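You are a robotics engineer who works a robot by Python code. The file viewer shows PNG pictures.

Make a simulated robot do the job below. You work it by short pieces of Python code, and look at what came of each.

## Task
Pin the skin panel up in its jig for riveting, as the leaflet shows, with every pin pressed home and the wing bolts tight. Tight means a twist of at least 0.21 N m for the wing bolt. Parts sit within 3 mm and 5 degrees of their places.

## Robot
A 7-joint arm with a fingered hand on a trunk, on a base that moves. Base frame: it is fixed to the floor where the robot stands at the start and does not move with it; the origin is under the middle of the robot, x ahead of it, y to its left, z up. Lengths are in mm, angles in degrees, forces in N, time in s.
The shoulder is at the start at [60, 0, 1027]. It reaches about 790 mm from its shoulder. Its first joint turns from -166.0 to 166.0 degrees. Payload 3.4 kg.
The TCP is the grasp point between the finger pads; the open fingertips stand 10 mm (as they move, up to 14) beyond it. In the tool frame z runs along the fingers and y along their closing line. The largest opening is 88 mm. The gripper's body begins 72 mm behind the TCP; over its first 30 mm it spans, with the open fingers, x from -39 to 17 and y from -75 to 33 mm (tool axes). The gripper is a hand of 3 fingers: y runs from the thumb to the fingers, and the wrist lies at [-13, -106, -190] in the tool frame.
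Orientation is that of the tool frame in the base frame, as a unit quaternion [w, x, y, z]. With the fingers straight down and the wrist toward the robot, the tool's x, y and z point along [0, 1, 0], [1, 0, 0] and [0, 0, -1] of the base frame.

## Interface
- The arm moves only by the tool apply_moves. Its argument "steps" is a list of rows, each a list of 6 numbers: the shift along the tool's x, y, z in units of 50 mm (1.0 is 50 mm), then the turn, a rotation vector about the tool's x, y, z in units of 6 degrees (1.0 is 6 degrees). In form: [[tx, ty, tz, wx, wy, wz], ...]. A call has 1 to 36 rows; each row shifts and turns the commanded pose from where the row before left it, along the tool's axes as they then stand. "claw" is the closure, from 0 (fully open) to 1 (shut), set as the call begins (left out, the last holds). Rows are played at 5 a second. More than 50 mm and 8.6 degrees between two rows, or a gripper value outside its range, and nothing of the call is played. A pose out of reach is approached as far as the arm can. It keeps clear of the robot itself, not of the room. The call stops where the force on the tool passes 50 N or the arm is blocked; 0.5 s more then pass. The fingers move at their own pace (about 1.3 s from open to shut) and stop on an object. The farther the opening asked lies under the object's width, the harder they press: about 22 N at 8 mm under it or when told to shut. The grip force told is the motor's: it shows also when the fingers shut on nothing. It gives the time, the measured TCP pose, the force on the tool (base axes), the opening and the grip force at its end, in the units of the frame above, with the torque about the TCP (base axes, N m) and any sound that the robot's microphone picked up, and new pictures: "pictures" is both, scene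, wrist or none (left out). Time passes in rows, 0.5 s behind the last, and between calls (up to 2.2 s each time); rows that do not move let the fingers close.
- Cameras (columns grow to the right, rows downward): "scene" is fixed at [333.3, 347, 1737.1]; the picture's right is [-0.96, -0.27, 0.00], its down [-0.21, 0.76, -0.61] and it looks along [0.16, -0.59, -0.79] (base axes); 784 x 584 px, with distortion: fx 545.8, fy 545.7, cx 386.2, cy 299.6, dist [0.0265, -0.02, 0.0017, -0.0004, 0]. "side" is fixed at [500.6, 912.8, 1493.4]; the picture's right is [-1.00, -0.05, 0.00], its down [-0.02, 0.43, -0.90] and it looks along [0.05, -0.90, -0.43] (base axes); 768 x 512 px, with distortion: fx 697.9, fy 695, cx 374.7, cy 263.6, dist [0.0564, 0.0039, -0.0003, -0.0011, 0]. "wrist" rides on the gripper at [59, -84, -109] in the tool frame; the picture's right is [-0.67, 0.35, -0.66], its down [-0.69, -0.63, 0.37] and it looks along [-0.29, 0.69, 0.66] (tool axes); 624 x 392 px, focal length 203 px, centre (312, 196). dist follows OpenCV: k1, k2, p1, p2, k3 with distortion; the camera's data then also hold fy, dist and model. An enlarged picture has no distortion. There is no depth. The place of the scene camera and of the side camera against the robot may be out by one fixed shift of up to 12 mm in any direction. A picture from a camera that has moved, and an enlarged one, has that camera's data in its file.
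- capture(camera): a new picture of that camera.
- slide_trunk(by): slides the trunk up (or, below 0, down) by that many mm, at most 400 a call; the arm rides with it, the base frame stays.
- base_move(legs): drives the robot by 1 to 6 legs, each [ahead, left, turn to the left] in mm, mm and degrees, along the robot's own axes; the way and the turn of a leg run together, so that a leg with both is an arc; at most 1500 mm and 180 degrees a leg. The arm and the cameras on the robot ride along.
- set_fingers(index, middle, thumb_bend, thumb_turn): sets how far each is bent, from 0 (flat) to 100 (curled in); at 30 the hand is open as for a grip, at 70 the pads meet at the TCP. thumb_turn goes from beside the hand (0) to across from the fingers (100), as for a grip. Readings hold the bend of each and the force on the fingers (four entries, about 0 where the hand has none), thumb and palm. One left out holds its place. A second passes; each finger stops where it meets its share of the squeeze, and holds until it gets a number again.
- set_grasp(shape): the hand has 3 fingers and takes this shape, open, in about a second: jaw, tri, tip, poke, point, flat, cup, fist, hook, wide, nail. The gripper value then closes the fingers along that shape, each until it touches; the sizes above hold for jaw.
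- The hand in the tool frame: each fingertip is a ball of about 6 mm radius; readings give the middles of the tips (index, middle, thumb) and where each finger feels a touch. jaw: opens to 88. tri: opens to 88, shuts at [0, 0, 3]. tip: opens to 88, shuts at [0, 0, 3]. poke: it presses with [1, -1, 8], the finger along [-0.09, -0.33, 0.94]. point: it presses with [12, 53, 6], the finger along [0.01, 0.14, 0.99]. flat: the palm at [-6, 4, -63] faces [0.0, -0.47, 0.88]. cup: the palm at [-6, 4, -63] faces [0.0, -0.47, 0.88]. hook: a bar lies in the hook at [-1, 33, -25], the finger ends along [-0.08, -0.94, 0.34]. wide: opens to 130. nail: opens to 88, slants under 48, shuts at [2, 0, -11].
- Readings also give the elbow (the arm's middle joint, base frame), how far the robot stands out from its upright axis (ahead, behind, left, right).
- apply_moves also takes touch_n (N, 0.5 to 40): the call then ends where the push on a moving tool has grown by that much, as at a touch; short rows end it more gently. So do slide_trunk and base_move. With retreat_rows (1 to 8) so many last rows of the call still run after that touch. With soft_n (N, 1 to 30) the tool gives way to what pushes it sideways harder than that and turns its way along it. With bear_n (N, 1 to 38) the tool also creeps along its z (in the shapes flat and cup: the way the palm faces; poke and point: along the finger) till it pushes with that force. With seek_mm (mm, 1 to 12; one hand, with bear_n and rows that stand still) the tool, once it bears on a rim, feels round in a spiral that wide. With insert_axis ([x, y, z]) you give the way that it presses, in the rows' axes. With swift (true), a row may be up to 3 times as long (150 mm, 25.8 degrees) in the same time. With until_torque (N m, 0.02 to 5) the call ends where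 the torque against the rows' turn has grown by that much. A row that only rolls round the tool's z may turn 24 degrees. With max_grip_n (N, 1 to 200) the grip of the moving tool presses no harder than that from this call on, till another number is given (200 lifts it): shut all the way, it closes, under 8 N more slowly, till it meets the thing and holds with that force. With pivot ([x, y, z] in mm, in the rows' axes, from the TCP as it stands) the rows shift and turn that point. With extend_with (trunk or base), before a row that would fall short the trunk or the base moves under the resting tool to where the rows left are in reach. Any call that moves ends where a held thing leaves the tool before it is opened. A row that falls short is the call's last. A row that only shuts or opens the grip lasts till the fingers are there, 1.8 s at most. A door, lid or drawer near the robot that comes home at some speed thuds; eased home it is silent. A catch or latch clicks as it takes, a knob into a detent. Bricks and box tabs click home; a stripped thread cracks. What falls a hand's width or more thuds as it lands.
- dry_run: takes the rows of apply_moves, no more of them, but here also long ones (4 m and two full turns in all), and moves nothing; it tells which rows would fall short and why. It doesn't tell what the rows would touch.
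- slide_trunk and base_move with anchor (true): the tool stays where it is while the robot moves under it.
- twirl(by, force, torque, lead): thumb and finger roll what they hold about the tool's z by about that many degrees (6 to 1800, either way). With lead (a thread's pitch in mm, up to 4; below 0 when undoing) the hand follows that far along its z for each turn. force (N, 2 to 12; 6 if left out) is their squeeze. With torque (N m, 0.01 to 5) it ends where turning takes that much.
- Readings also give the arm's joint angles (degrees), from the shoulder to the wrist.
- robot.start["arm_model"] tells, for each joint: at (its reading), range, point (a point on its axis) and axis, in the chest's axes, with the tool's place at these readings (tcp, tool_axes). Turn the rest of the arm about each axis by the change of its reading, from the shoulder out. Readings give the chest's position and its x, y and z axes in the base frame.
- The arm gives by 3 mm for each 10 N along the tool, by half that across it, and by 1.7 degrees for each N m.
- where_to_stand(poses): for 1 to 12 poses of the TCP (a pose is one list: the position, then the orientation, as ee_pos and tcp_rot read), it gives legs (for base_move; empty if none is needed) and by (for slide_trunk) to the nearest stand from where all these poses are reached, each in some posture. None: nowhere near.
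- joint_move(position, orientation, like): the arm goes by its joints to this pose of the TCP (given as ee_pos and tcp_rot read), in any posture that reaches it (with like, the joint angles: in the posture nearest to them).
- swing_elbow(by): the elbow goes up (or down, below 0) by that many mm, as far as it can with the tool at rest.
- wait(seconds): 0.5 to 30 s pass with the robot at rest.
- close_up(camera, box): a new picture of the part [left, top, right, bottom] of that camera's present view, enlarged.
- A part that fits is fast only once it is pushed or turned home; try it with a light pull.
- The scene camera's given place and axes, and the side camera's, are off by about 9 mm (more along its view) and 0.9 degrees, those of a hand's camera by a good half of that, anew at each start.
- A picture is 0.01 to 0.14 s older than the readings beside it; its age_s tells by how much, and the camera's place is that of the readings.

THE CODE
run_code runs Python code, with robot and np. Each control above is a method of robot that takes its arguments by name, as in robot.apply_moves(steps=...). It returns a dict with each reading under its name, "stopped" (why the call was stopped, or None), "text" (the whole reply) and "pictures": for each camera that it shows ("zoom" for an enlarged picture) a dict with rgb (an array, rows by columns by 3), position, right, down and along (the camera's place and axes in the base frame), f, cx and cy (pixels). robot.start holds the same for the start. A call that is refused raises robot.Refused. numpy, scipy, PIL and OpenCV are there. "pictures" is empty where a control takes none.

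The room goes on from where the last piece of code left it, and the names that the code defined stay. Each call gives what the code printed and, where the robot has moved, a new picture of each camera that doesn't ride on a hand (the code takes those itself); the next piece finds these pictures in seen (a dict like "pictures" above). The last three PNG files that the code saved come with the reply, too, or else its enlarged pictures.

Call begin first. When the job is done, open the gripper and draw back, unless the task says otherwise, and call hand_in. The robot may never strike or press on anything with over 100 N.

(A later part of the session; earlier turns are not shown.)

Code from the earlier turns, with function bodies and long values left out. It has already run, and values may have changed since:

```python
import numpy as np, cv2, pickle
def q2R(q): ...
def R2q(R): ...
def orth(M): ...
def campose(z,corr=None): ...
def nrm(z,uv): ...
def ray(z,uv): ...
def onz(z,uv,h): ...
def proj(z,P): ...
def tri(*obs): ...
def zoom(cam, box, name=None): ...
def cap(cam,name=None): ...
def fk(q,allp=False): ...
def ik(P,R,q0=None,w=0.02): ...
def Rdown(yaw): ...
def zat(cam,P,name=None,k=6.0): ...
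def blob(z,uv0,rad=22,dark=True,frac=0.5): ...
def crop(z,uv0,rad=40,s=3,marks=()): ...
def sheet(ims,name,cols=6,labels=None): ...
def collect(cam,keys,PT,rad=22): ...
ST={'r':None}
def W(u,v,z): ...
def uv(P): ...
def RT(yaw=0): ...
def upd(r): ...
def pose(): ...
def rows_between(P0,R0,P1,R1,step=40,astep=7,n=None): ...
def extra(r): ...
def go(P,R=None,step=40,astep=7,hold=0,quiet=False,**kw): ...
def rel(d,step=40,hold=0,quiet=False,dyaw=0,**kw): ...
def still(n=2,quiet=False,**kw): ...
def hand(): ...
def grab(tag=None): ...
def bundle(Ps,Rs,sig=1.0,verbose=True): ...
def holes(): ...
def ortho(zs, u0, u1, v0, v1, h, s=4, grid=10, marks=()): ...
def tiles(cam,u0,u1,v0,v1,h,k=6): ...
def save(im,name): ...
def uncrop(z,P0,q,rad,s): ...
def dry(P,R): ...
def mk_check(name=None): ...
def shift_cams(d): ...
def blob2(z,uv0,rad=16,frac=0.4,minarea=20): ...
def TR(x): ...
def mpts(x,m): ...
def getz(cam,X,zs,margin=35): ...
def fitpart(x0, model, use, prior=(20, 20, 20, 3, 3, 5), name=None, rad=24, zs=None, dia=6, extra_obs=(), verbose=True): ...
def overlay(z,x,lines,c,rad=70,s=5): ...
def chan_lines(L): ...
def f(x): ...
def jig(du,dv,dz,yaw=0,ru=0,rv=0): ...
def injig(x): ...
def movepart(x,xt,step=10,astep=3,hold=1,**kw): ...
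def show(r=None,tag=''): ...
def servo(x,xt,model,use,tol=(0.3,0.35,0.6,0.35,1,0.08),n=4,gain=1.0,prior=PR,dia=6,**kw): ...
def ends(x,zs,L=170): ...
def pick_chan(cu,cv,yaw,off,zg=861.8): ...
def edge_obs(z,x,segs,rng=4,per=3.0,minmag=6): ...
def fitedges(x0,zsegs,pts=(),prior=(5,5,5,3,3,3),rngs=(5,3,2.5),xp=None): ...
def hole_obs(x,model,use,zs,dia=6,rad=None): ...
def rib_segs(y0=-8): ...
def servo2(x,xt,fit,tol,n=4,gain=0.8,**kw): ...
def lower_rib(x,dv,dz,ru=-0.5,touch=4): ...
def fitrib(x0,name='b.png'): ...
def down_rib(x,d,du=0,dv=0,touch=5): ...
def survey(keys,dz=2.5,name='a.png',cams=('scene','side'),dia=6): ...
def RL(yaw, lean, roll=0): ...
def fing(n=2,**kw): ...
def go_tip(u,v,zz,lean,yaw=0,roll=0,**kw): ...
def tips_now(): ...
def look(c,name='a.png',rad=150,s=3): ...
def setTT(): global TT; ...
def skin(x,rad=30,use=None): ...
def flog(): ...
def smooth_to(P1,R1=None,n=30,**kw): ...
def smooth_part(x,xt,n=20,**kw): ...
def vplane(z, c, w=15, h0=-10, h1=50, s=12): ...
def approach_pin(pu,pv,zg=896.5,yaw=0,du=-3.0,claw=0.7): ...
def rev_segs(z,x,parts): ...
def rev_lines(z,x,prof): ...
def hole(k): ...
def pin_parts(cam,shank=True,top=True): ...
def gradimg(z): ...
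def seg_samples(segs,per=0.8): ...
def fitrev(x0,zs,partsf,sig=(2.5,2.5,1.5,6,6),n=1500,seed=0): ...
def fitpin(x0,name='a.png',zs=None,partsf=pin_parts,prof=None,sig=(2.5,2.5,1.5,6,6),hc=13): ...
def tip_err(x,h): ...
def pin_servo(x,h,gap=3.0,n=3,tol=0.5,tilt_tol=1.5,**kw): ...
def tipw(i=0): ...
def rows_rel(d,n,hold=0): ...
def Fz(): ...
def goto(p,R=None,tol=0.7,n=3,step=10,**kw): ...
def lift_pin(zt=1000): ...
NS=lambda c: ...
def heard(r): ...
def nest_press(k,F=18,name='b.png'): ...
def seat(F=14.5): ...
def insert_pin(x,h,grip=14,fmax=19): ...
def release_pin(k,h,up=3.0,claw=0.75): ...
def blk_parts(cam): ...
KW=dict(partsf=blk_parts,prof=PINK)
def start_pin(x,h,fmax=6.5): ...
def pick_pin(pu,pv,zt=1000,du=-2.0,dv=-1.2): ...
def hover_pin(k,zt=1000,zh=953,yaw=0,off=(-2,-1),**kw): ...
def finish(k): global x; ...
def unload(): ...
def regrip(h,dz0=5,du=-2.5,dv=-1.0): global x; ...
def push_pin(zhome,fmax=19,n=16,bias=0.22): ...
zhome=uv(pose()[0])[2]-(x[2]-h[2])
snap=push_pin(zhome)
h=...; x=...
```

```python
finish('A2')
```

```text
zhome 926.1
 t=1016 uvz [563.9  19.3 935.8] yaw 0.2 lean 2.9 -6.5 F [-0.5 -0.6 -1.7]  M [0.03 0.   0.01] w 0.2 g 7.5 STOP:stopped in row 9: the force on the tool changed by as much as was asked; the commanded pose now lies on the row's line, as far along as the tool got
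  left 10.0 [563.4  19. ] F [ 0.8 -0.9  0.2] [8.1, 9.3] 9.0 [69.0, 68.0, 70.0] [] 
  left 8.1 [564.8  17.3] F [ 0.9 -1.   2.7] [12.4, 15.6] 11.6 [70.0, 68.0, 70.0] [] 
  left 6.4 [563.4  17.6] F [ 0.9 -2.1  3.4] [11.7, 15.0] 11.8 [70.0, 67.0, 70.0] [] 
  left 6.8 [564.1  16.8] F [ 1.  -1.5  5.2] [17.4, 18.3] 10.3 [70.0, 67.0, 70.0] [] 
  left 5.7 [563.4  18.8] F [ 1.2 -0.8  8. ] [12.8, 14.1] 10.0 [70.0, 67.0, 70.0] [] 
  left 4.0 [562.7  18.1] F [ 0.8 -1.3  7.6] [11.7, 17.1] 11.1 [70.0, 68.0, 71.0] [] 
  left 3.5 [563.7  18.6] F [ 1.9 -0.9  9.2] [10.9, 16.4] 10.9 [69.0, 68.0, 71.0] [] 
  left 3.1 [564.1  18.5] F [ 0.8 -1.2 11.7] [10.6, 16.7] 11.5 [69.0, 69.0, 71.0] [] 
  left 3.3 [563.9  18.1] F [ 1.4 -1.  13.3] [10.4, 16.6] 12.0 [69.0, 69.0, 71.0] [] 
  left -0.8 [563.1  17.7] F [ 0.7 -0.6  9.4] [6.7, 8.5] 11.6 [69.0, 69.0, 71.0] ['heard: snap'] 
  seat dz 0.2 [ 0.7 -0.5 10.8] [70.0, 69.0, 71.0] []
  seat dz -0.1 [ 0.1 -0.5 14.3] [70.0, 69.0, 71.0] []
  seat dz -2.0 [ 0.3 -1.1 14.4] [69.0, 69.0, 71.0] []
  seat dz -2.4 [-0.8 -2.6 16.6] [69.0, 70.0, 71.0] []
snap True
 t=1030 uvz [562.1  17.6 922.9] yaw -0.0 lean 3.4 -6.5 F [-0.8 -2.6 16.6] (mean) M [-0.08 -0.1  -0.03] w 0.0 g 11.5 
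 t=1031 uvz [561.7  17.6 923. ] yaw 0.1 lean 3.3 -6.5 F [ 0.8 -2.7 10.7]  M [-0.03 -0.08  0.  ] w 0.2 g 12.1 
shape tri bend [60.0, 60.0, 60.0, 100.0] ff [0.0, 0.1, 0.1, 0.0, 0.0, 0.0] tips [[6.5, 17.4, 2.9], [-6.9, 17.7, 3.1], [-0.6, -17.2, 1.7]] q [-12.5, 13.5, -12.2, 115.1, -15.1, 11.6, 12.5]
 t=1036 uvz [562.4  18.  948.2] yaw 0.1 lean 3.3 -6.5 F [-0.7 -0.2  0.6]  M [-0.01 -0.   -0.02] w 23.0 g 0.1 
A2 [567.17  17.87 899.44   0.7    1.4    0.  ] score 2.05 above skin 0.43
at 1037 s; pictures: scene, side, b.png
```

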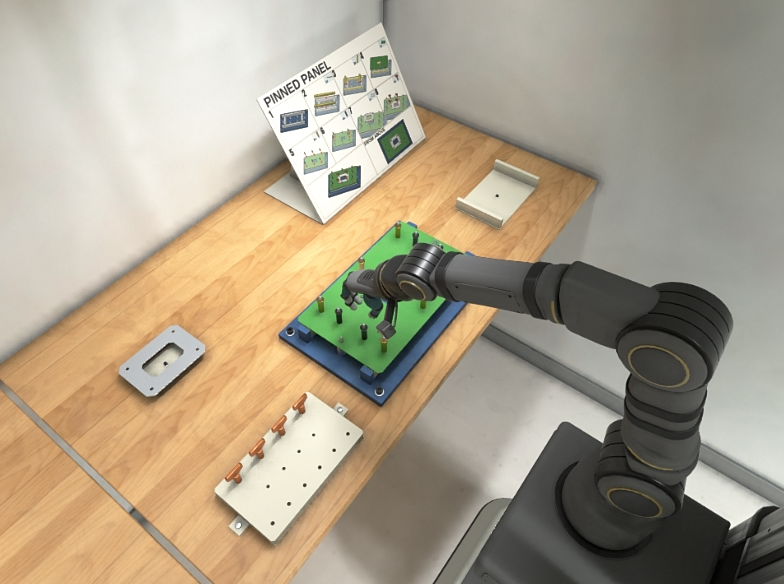

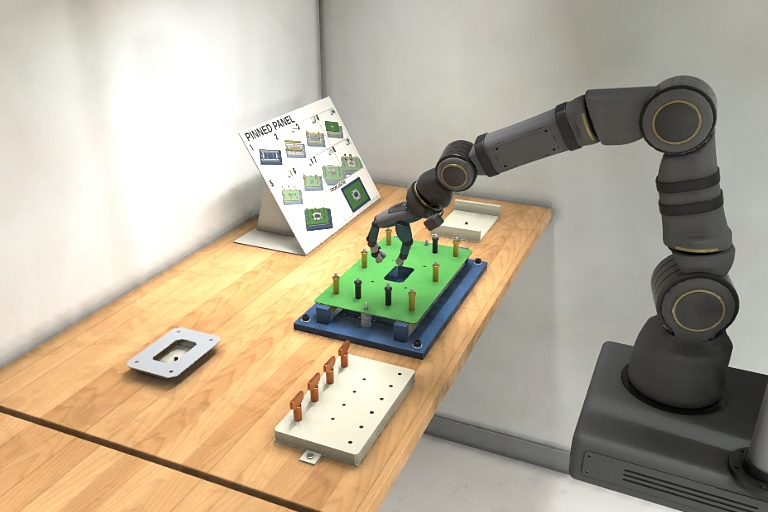

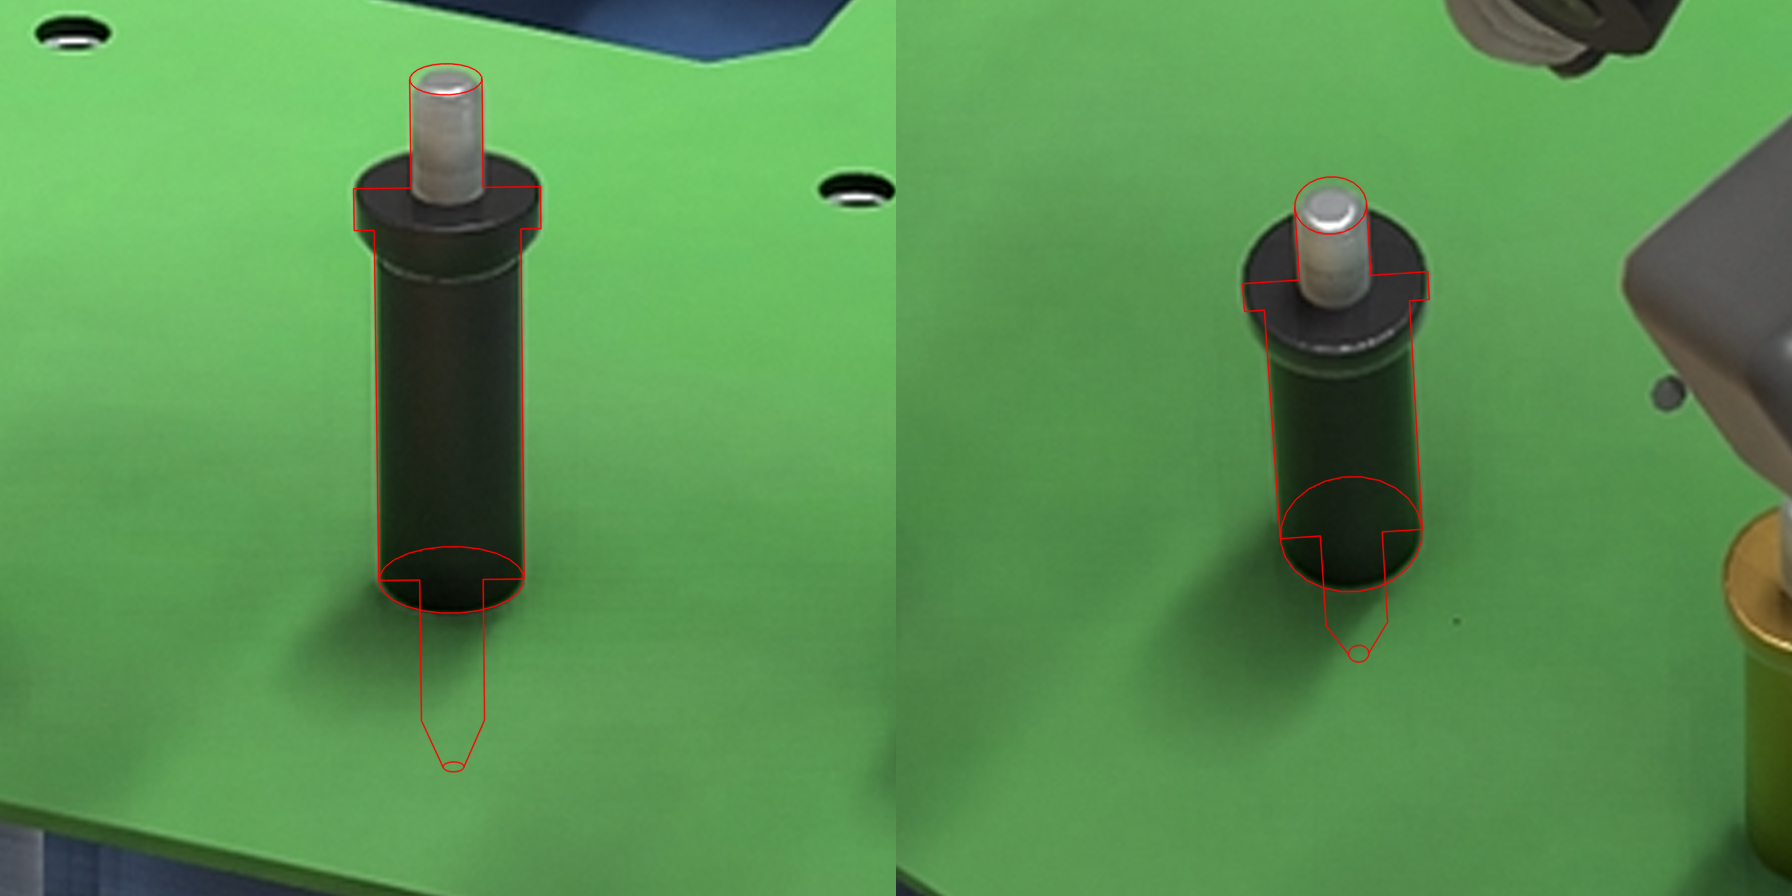

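```python
go(W(560,20,1020),RT(0),quiet=True)
c=W(845,265,872)
zsD=[zat('side',c,'a.png'),zat('scene',c,'b.png')]
sheet([ortho(z,785,905,190,340,872,s=6) for z in zsD],'c.png',2)
import inspect
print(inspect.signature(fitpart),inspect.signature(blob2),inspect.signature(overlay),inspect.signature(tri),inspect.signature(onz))
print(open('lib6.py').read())
```

```text
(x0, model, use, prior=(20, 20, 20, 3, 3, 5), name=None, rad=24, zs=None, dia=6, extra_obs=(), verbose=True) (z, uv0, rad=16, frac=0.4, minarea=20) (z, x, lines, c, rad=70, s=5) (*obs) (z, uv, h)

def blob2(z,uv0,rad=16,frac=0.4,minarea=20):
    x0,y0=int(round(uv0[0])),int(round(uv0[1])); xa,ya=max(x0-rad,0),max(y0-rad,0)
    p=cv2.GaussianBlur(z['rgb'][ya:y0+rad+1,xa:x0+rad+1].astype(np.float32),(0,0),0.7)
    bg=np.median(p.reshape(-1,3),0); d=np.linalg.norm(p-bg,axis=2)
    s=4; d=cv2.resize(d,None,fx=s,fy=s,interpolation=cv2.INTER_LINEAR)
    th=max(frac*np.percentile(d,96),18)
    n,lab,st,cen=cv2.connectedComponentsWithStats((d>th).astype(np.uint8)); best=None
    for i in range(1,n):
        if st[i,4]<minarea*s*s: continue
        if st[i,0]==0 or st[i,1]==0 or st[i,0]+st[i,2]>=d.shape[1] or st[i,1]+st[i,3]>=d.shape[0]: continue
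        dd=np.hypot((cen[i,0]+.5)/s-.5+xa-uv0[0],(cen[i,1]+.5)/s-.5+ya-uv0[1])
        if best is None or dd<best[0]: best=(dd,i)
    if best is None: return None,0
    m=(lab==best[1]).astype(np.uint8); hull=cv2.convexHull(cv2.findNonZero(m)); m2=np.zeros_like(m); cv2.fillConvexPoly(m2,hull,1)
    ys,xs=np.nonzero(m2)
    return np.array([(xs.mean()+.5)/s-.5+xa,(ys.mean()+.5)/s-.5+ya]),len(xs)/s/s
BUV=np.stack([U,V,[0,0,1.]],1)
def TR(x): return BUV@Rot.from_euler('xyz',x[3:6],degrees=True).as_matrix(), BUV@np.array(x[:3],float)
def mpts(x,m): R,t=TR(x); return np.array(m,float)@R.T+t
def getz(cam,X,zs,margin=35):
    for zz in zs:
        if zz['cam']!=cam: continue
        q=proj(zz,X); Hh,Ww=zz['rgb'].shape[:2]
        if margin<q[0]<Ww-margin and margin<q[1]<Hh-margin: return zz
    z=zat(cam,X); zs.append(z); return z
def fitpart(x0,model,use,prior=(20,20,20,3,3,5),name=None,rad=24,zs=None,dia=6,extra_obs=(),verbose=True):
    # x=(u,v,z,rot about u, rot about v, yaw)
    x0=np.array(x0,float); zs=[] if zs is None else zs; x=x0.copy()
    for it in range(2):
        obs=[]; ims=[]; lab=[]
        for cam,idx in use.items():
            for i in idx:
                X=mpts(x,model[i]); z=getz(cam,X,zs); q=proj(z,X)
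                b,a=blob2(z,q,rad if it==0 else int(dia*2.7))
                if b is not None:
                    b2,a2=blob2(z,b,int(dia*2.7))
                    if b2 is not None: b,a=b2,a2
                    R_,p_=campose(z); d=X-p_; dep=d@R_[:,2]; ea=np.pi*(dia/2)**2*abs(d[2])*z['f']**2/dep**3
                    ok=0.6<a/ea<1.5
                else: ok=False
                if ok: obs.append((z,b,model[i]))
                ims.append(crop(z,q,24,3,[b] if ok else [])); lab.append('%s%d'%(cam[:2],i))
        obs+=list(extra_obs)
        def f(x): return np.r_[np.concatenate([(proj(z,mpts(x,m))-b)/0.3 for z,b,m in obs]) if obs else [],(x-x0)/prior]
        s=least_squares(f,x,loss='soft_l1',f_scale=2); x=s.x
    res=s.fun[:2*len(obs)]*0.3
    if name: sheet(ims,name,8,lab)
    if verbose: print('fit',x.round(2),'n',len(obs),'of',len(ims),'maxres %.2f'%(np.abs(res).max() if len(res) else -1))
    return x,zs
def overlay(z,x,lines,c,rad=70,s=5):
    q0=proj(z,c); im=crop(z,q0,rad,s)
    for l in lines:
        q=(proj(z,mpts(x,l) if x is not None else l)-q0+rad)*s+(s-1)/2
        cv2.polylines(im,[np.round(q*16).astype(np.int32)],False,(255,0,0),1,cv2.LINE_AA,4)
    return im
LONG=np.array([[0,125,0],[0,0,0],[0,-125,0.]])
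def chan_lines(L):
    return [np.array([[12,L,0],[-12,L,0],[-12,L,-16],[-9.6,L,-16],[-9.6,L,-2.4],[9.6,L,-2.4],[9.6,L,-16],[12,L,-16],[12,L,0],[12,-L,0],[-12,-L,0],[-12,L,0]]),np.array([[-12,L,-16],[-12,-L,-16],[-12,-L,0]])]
at 1038 s; pictures: scene, side, a.png, b.png, c.png
```

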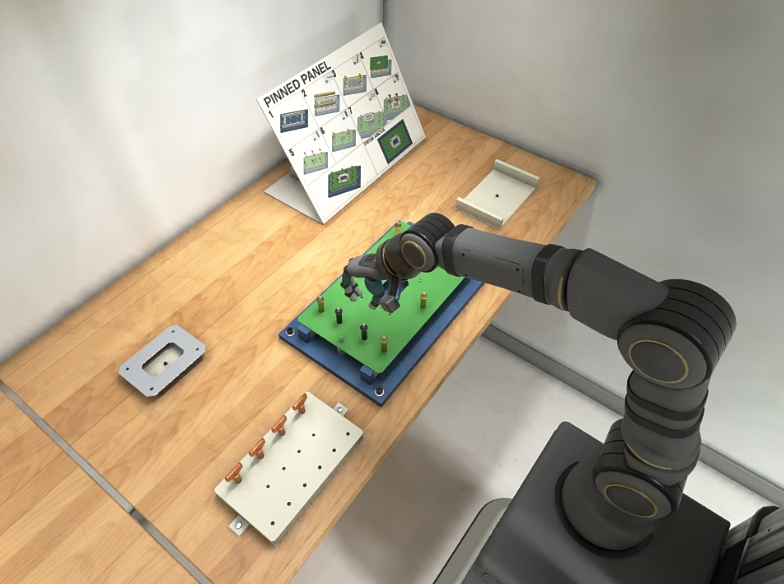

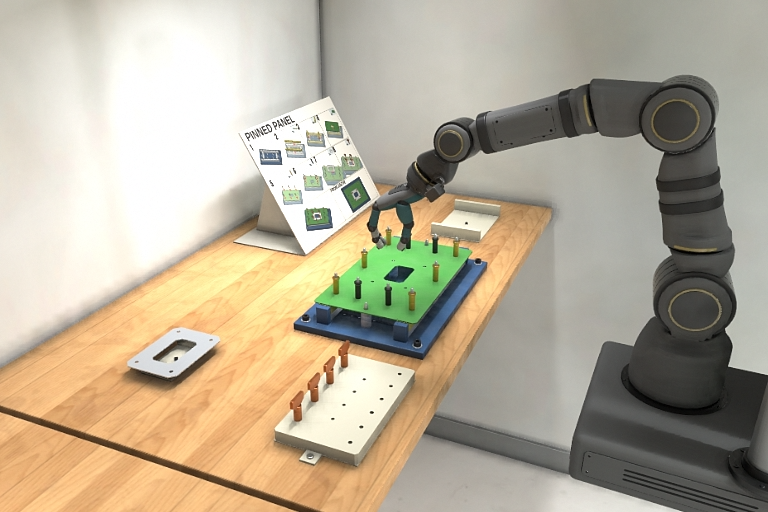

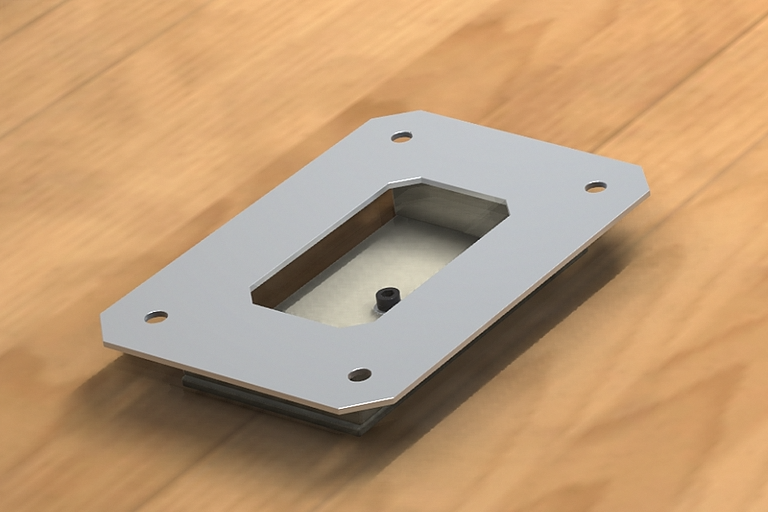

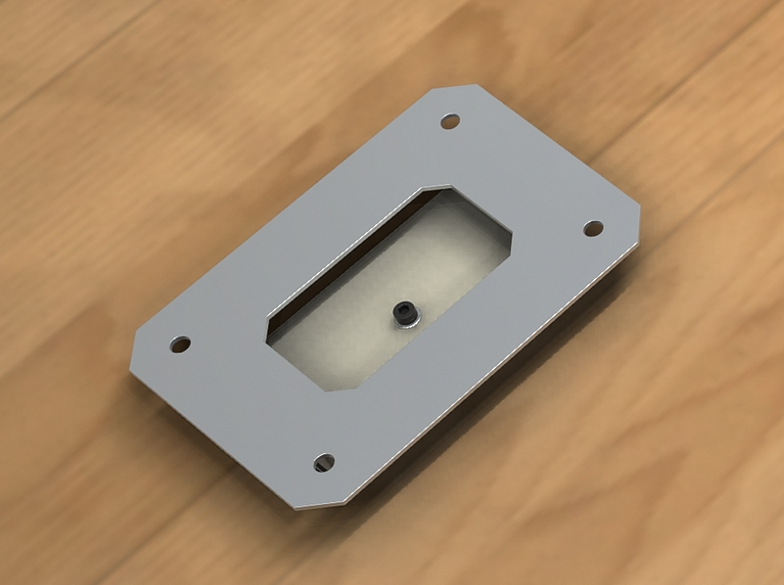

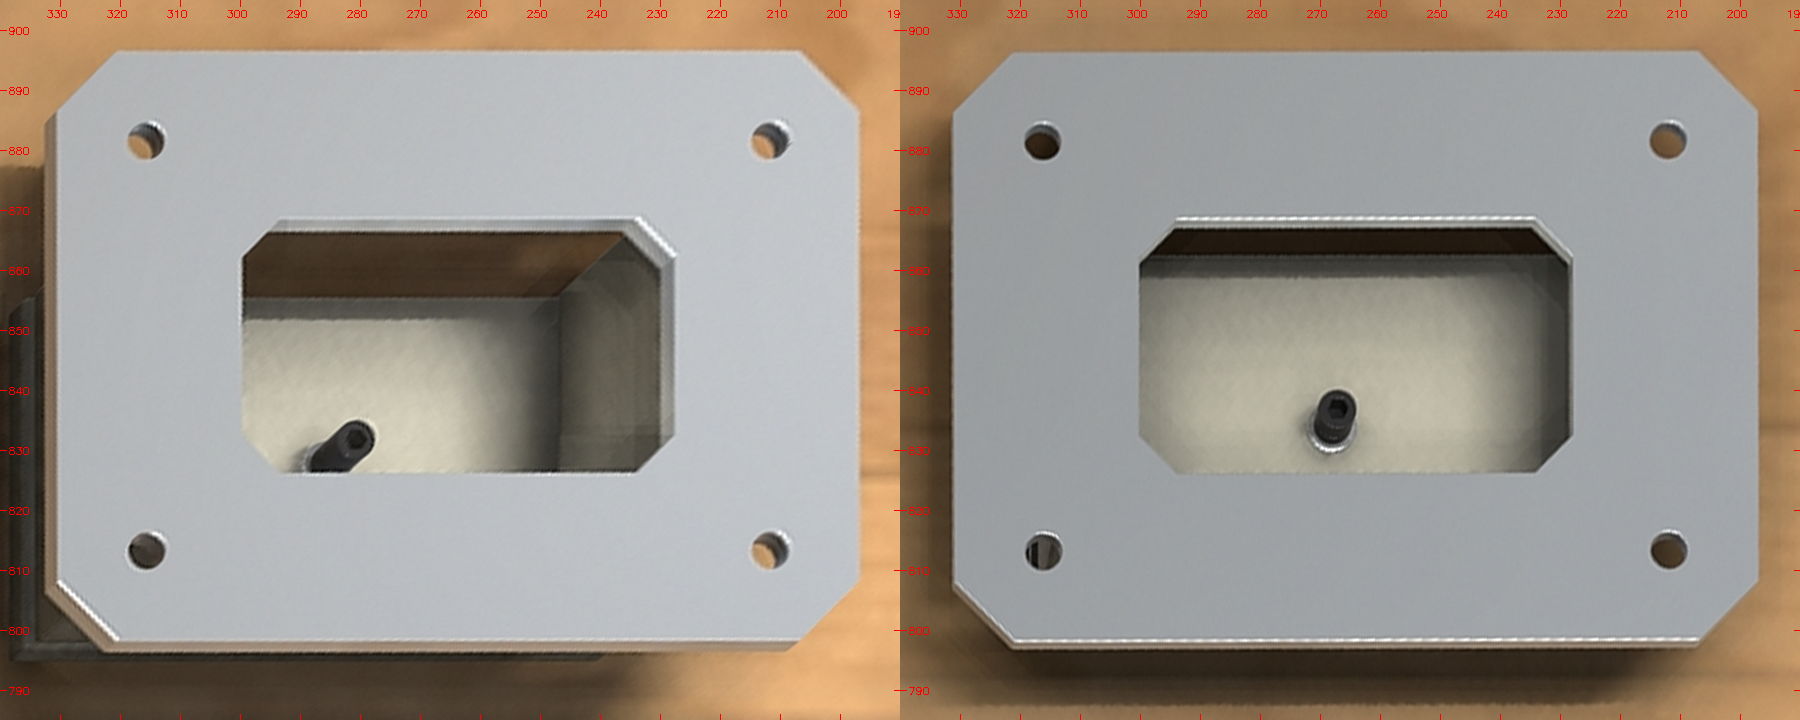

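```python
DH=np.array([[34,52,0],[-34,52,0],[34,-52,0],[-34,-52,0.]])
xD,_=fitpart([847.4,264,872,0,0,0],DH,{'side':[0,1,2,3],'scene':[0,1,2,3]},zs=list(zsD),prior=(5,5,5,2,2,3))
def dub_lines():
    a,b,c=49,67,10; o=np.array([[a,b-c,0],[a-c,b,0],[-a+c,b,0],[-a,b-c,0],[-a,-b+c,0],[-a+c,-b,0],[a-c,-b,0],[a,-b+c,0],[a,b-c,0]],float)
    a,b,c=21,36,6; i=np.array([[a,b-c,0],[a-c,b,0],[-a+c,b,0],[-a,b-c,0],[-a,-b+c,0],[-a+c,-b,0],[a-c,-b,0],[a,-b+c,0],[a,b-c,0]],float)
    return [o,i]
DSEG=[(l[k]*0.9+l[k+1]*0.1,l[k]*0.1+l[k+1]*0.9) for l in dub_lines() for k in range(8)]
go(W(620,130,1000),RT(0),quiet=True)
r=upd(robot.set_grasp(shape='nail')); 
ims=[]
for cl in (0.55,0.68):
    r=still(6,claw=cl,max_grip_n=8); hand(); P,R=pose()
    z1=zat('side',P+[0,0,10]); z2=zat('scene',P+[0,0,10])
    ims+=[crop(z1,proj(z1,P+[0,0,10]),200,2,[proj(z1,P+W(1.5,0,0))]),crop(z2,proj(z2,P+[0,0,10]),200,2,[proj(z2,P+W(1.5,0,0))])]
sheet(ims,'a.png',2)
```

```text
fit [846.75 264.17 872.54   0.03  -0.2    0.16] n 8 of 8 maxres 0.29
 t=1043 uvz [620.8 128.8 999.6] yaw -0.2 lean -0.1 -0.1 F [0.1 0.1 0.1] (mean) M [ 0.   -0.01  0.  ] w 40.4 g 0.1 
shape nail bend [60.0, 93.0, 39.0, 100.0] ff [0.0, 0.0, 0.1, 0.1, 0.0, 0.1] tips [[1.1, 25.7, -10.4], [-8.0, -3.2, -40.1], [-0.1, -26.8, -10.9]] q [-18.7, 22.5, -7.1, 86.1, -8.0, 35.6, 17.4]
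 t=1045 uvz [620.9 128.7 999.7] yaw -0.2 lean -0.1 -0.1 F [ 0.  -0.   0.2] (mean) M [ 0.02 -0.02  0.  ] w 28.5 g 0.0 
shape nail bend [68.0, 93.0, 50.0, 100.0] ff [0.0, 0.0, 0.0, 0.0, 0.0, 0.0] tips [[1.3, 20.1, -11.0], [-7.4, -3.1, -38.5], [1.0, -20.2, -12.0]] q [-18.7, 22.5, -7.1, 86.1, -8.0, 35.6, 17.4]
at 1045 s; pictures: scene, side, a.png
```

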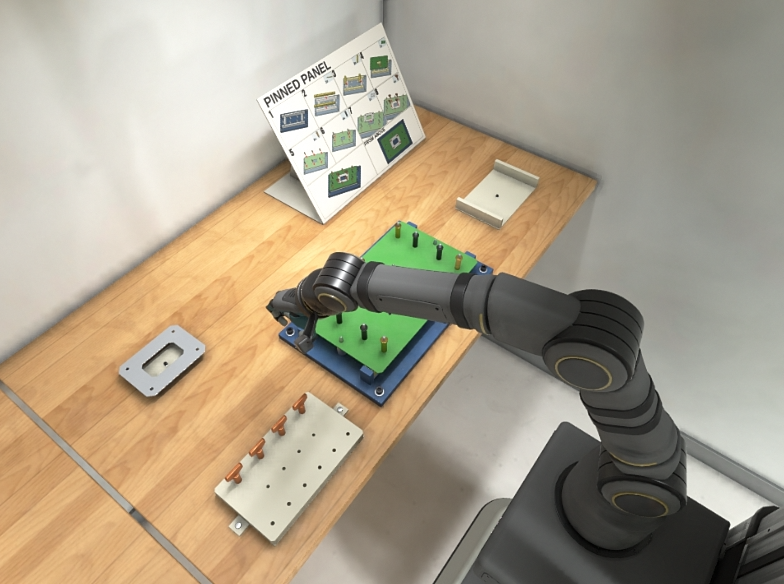

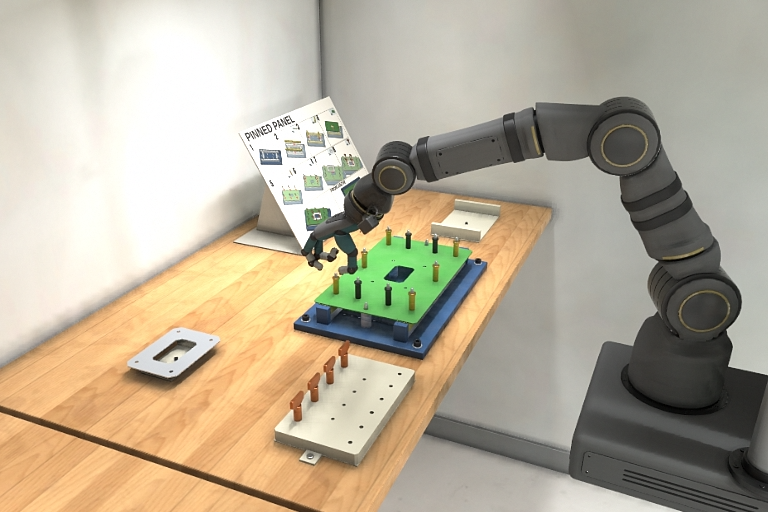

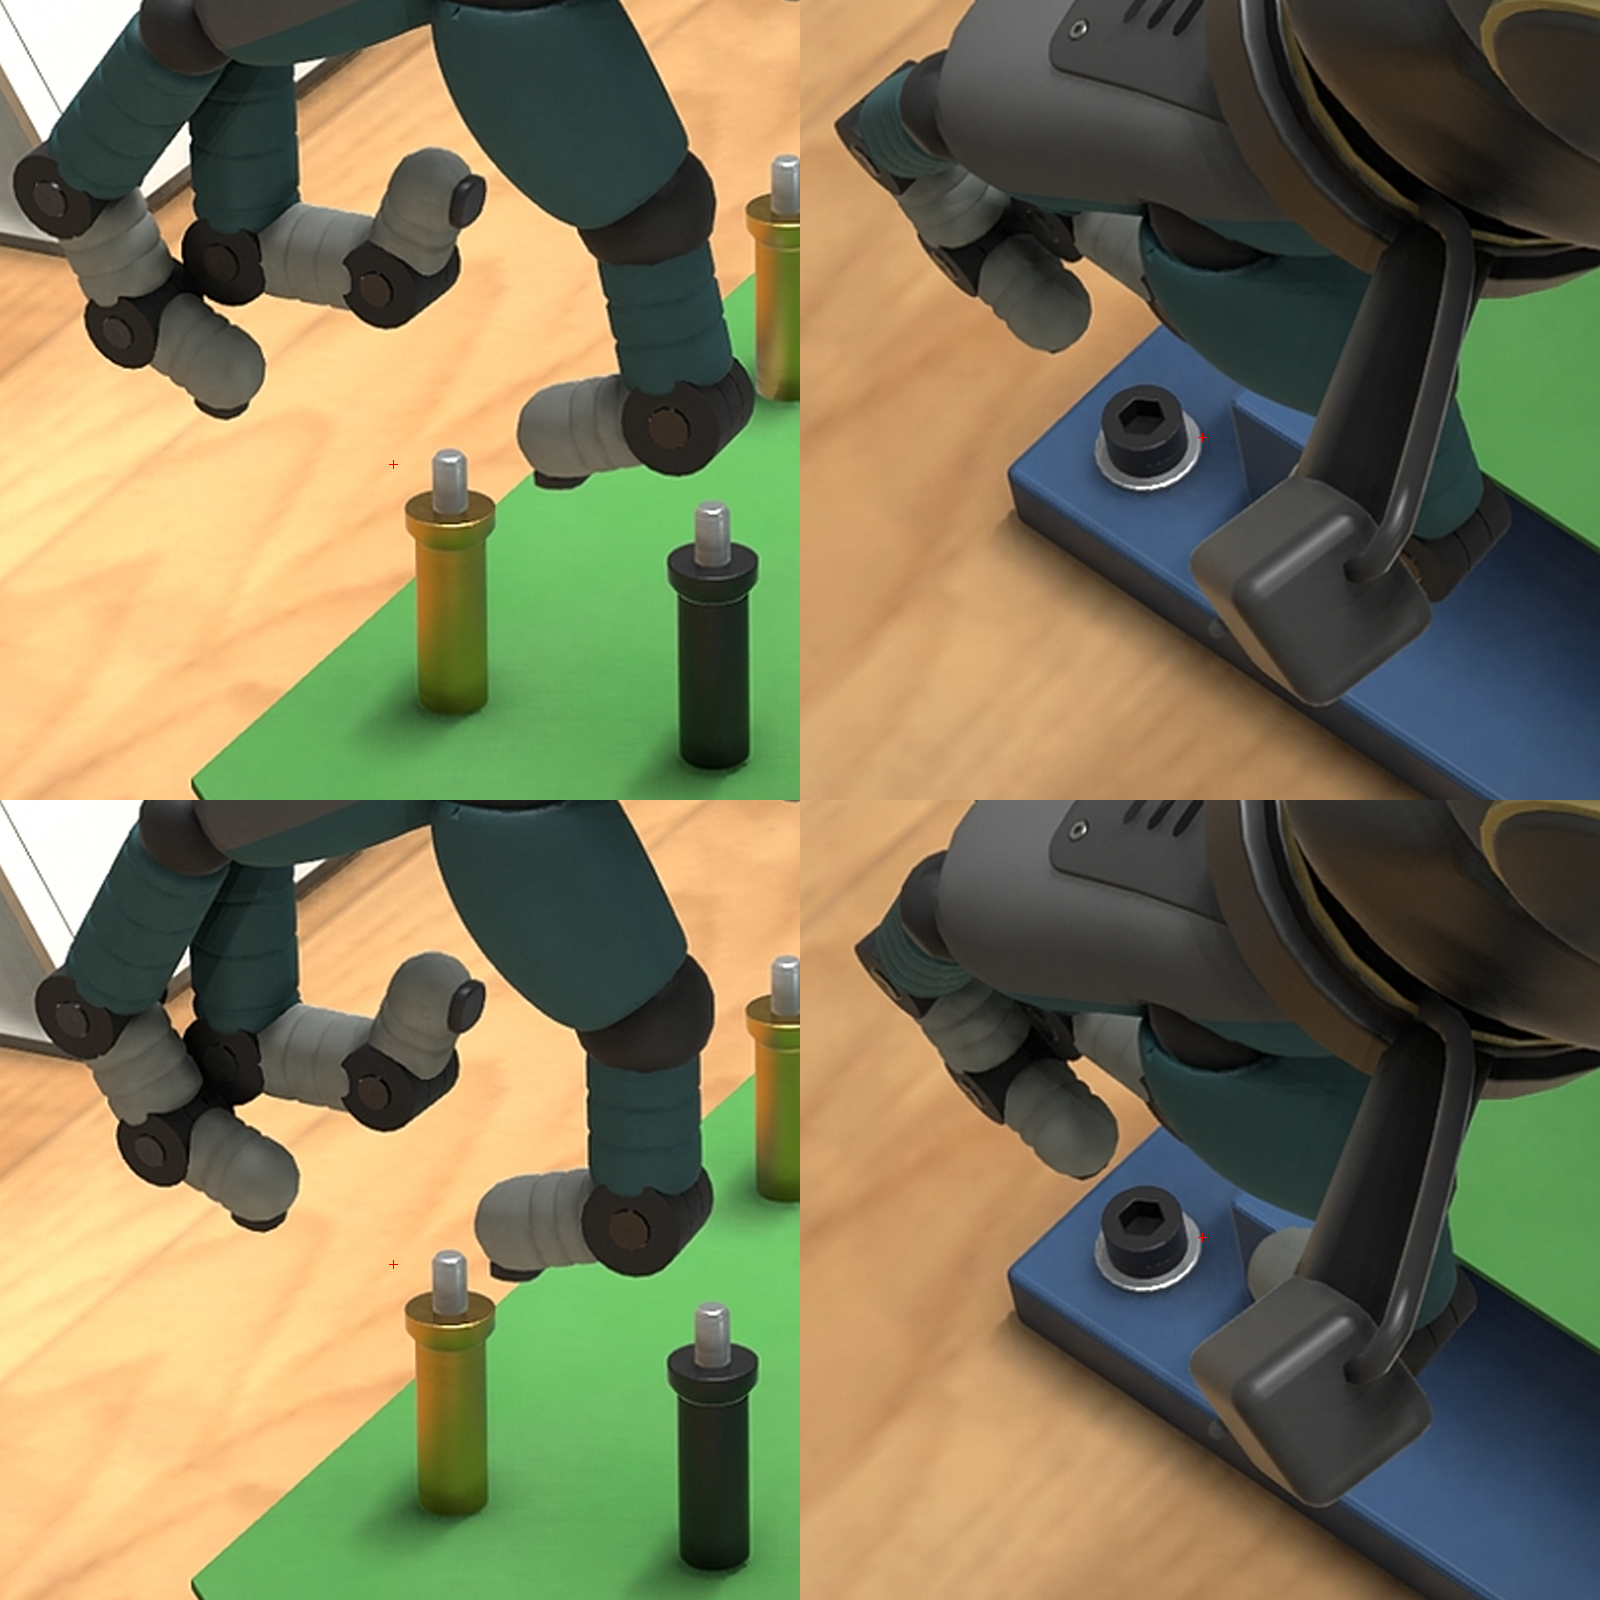

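```python
r=upd(robot.set_grasp(shape='tri')); still(3,claw=0.57,quiet=True)
go(W(600,100,1040),RT(0),quiet=True)
r=upd(robot.base_move(legs=[[88,105,0]])); show(); print(r['chest position'],uv(r['chest position']).round(1),r.get('robot x, y, heading'))
print(dry(W(810.5,264,873.5),RT(0)))
print(dry(W(570,-93,910),RT(0)))
```

```text
t=1051 uvz [ 689.4  204.5 1037.3] yaw -0.2 lean 0.0 0.0 F [-0.   0.9 -0.1]  M [ 0.02 -0.    0.03] w 36.8 g 0.1 
[157.6, 78.0, 1027.9] [ 118.7  129.7 1027.9] [155.5, 73.5, -22.1]
every row is in reach
fingertips at the last pose, as now bent (base frame): [[876.0, -49.0, 872.0], [871.0, -62.0, 872.0], [827.0, -38.0, 872.0]]
None
every row is in reach
fingertips at the last pose, as now bent (base frame): [[523.0, -295.0, 909.0], [518.0, -308.0, 909.0], [474.0, -284.0, 909.0]]
None
at 1051 s; pictures: scene, side
```

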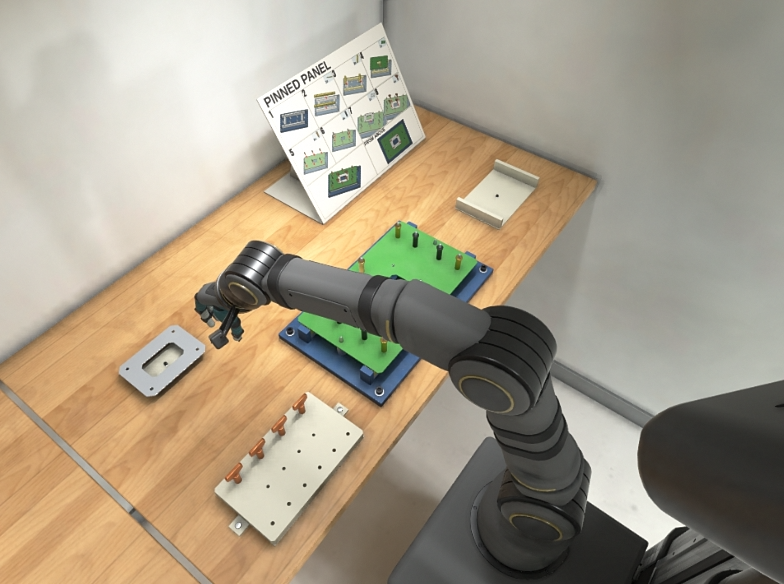

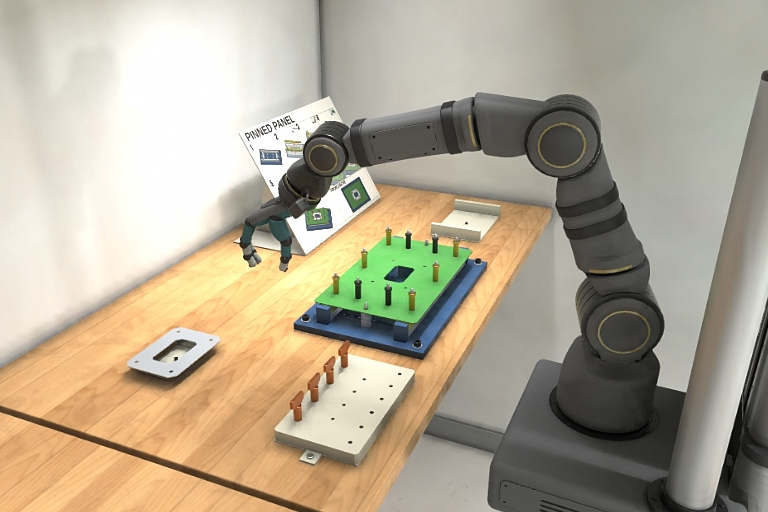

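```python
tgD=np.array([xD[0]-35-1.3,xD[1],873.6])
go(W(tgD[0],tgD[1],960),RT(0),quiet=True)
go(W(tgD[0],tgD[1],890),RT(0),step=12,hold=2)
r=go(W(tgD[0],tgD[1],874.5),RT(0),step=3,touch_n=2.5); still(2); hand()
def dlook(c,name='a.png',rad=150,s=3,x=None):
    zs=[zat('side',c),zat('scene',c)]; P,R=pose()
    tp=[P+R@np.array(t)+W(1.5,0,0) for t in ST['r']['fingertips']]
    sheet([crop(a,proj(a,c),rad,s,[proj(a,t) for t in tp]) for a in zs],name,2); return zs
zs=dlook(W(812,264,875))
```

```text
t=1054 uvz [810.3 264.1 886.7] yaw 0.4 lean 0.1 0.2 F [0.1 0.1 0.2] (mean) M [-0.03  0.02  0.01] w 36.7 g 0.1 
 t=1055 uvz [810.9 263.6 875.3] yaw -0.2 lean -0.1 -0.2 F [ 0.3 -0.1 -0.1]  M [-0.04  0.    0.  ] w 36.7 g 0.0 
 t=1056 uvz [810.7 263.7 875.2] yaw -0.2 lean -0.1 -0.2 F [-0.2  0.2  0. ] (mean) M [-0.01 -0.    0.02] w 36.7 g 0.1 
shape tri bend [52.0, 53.0, 55.0, 100.0] ff [0.0, 0.0, 0.1, 0.0, 0.0, 0.0] tips [[7.1, 24.9, 2.3], [-8.2, 25.1, 3.4], [0.1, -25.1, 2.9]] q [-17.4, 57.1, -6.7, 53.2, -6.0, 34.3, 18.8]
at 1056 s; pictures: scene, side, a.png
```

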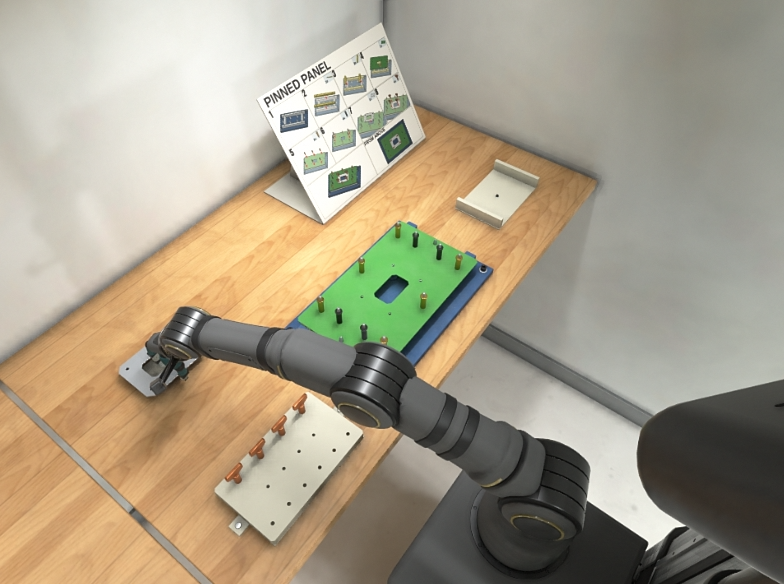

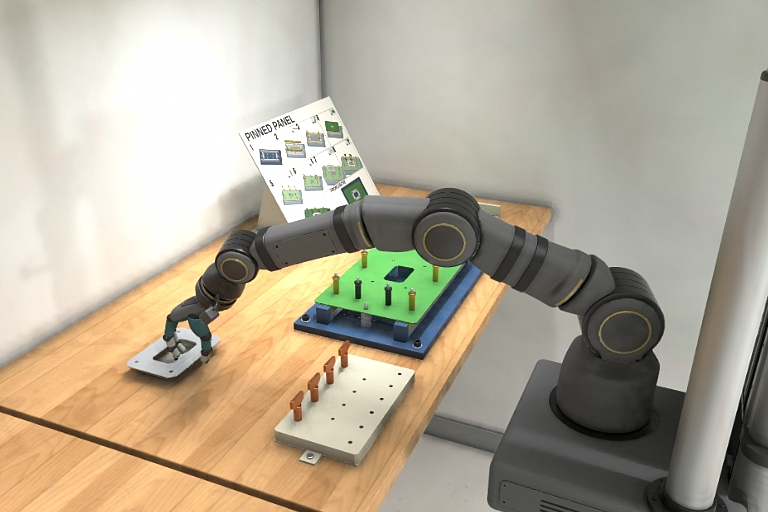

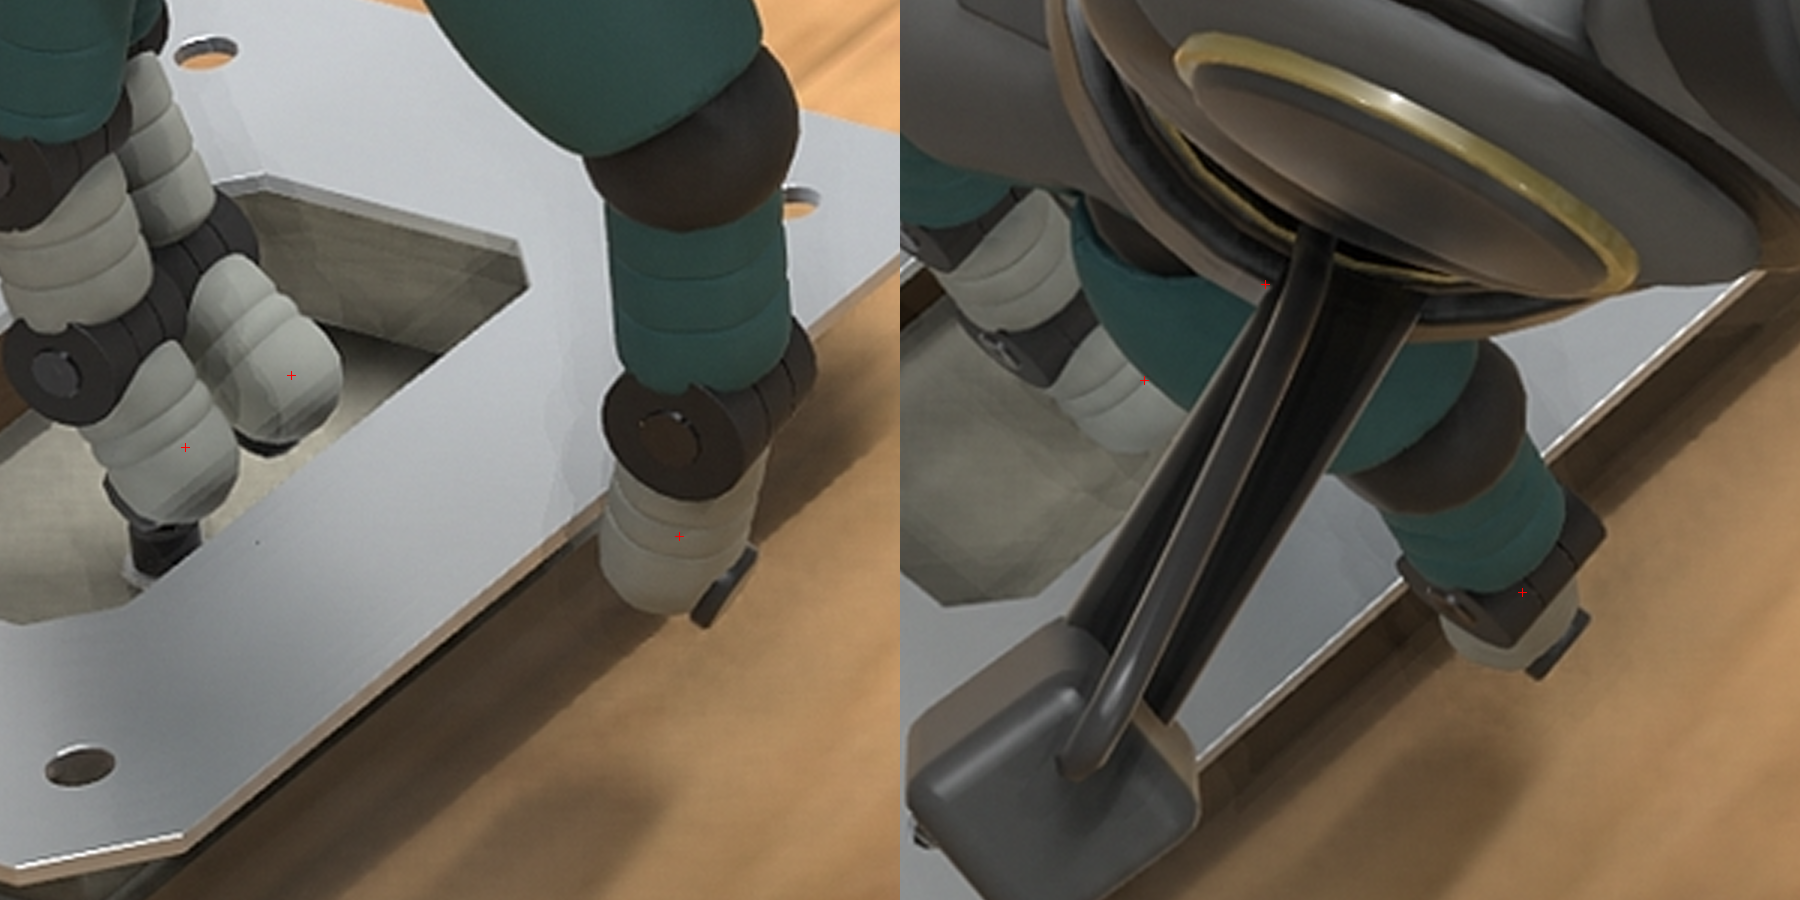

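```python
upd(robot.apply_moves(steps=rows_rel([0,-2.6,-1.6],2,2))); show()
r=still(6,claw=1.0,max_grip_n=5); hand(); print(r.get('touch'))
r=still(4,claw=1.0,max_grip_n=9); hand(); print(r.get('touch'))
F0=uv(upd(robot.wait(seconds=2))['mean force']); print('F0',F0)
zs=dlook(W(812,264,875))
```

```text
t=1057 uvz [810.7 261.2 873. ] yaw -0.2 lean -0.1 -0.2 F [0.5 0.1 0.1] (mean) M [-0.04 -0.01  0.03] w 36.7 g 0.1 
 t=1059 uvz [810.7 260.9 873. ] yaw -0.2 lean -0.1 -0.2 F [-0.1  0.1  0.2] (mean) M [-0.   -0.02 -0.02] w 23.4 g 5.3 
shape tri bend [59.0, 59.0, 60.0, 100.0] ff [2.6, 2.2, 0.0, 0.0, 4.8, 0.0] tips [[8.5, 17.8, 3.2], [-6.9, 17.7, 2.3], [1.0, -19.4, 3.0]] q [-17.0, 57.1, -6.6, 53.5, -5.9, 33.9, 18.4]
[[6.2, 14.3, 3.1], [-7.1, 14.0, 3.2], [0.0, -14.3, 3.4]]
 t=1060 uvz [810.8 261.1 873. ] yaw -0.1 lean -0.0 -0.3 F [0.3 0.1 0.1] (mean) M [ 0.01 -0.01  0.03] w 23.0 g 9.0 
shape tri bend [59.0, 59.0, 60.0, 100.0] ff [4.5, 4.4, 0.0, 0.0, 8.8, 0.0] tips [[7.3, 18.2, 3.9], [-7.3, 18.3, 2.9], [0.8, -18.0, 1.6]] q [-17.0, 57.1, -6.5, 53.5, -5.9, 33.9, 18.4]
[[7.5, 14.3, 3.6], [-8.2, 13.9, 2.8], [0.7, -14.8, 2.7]]
F0 [-0.03  0.25 -0.06]
at 1062 s; pictures: scene, side, a.png
```

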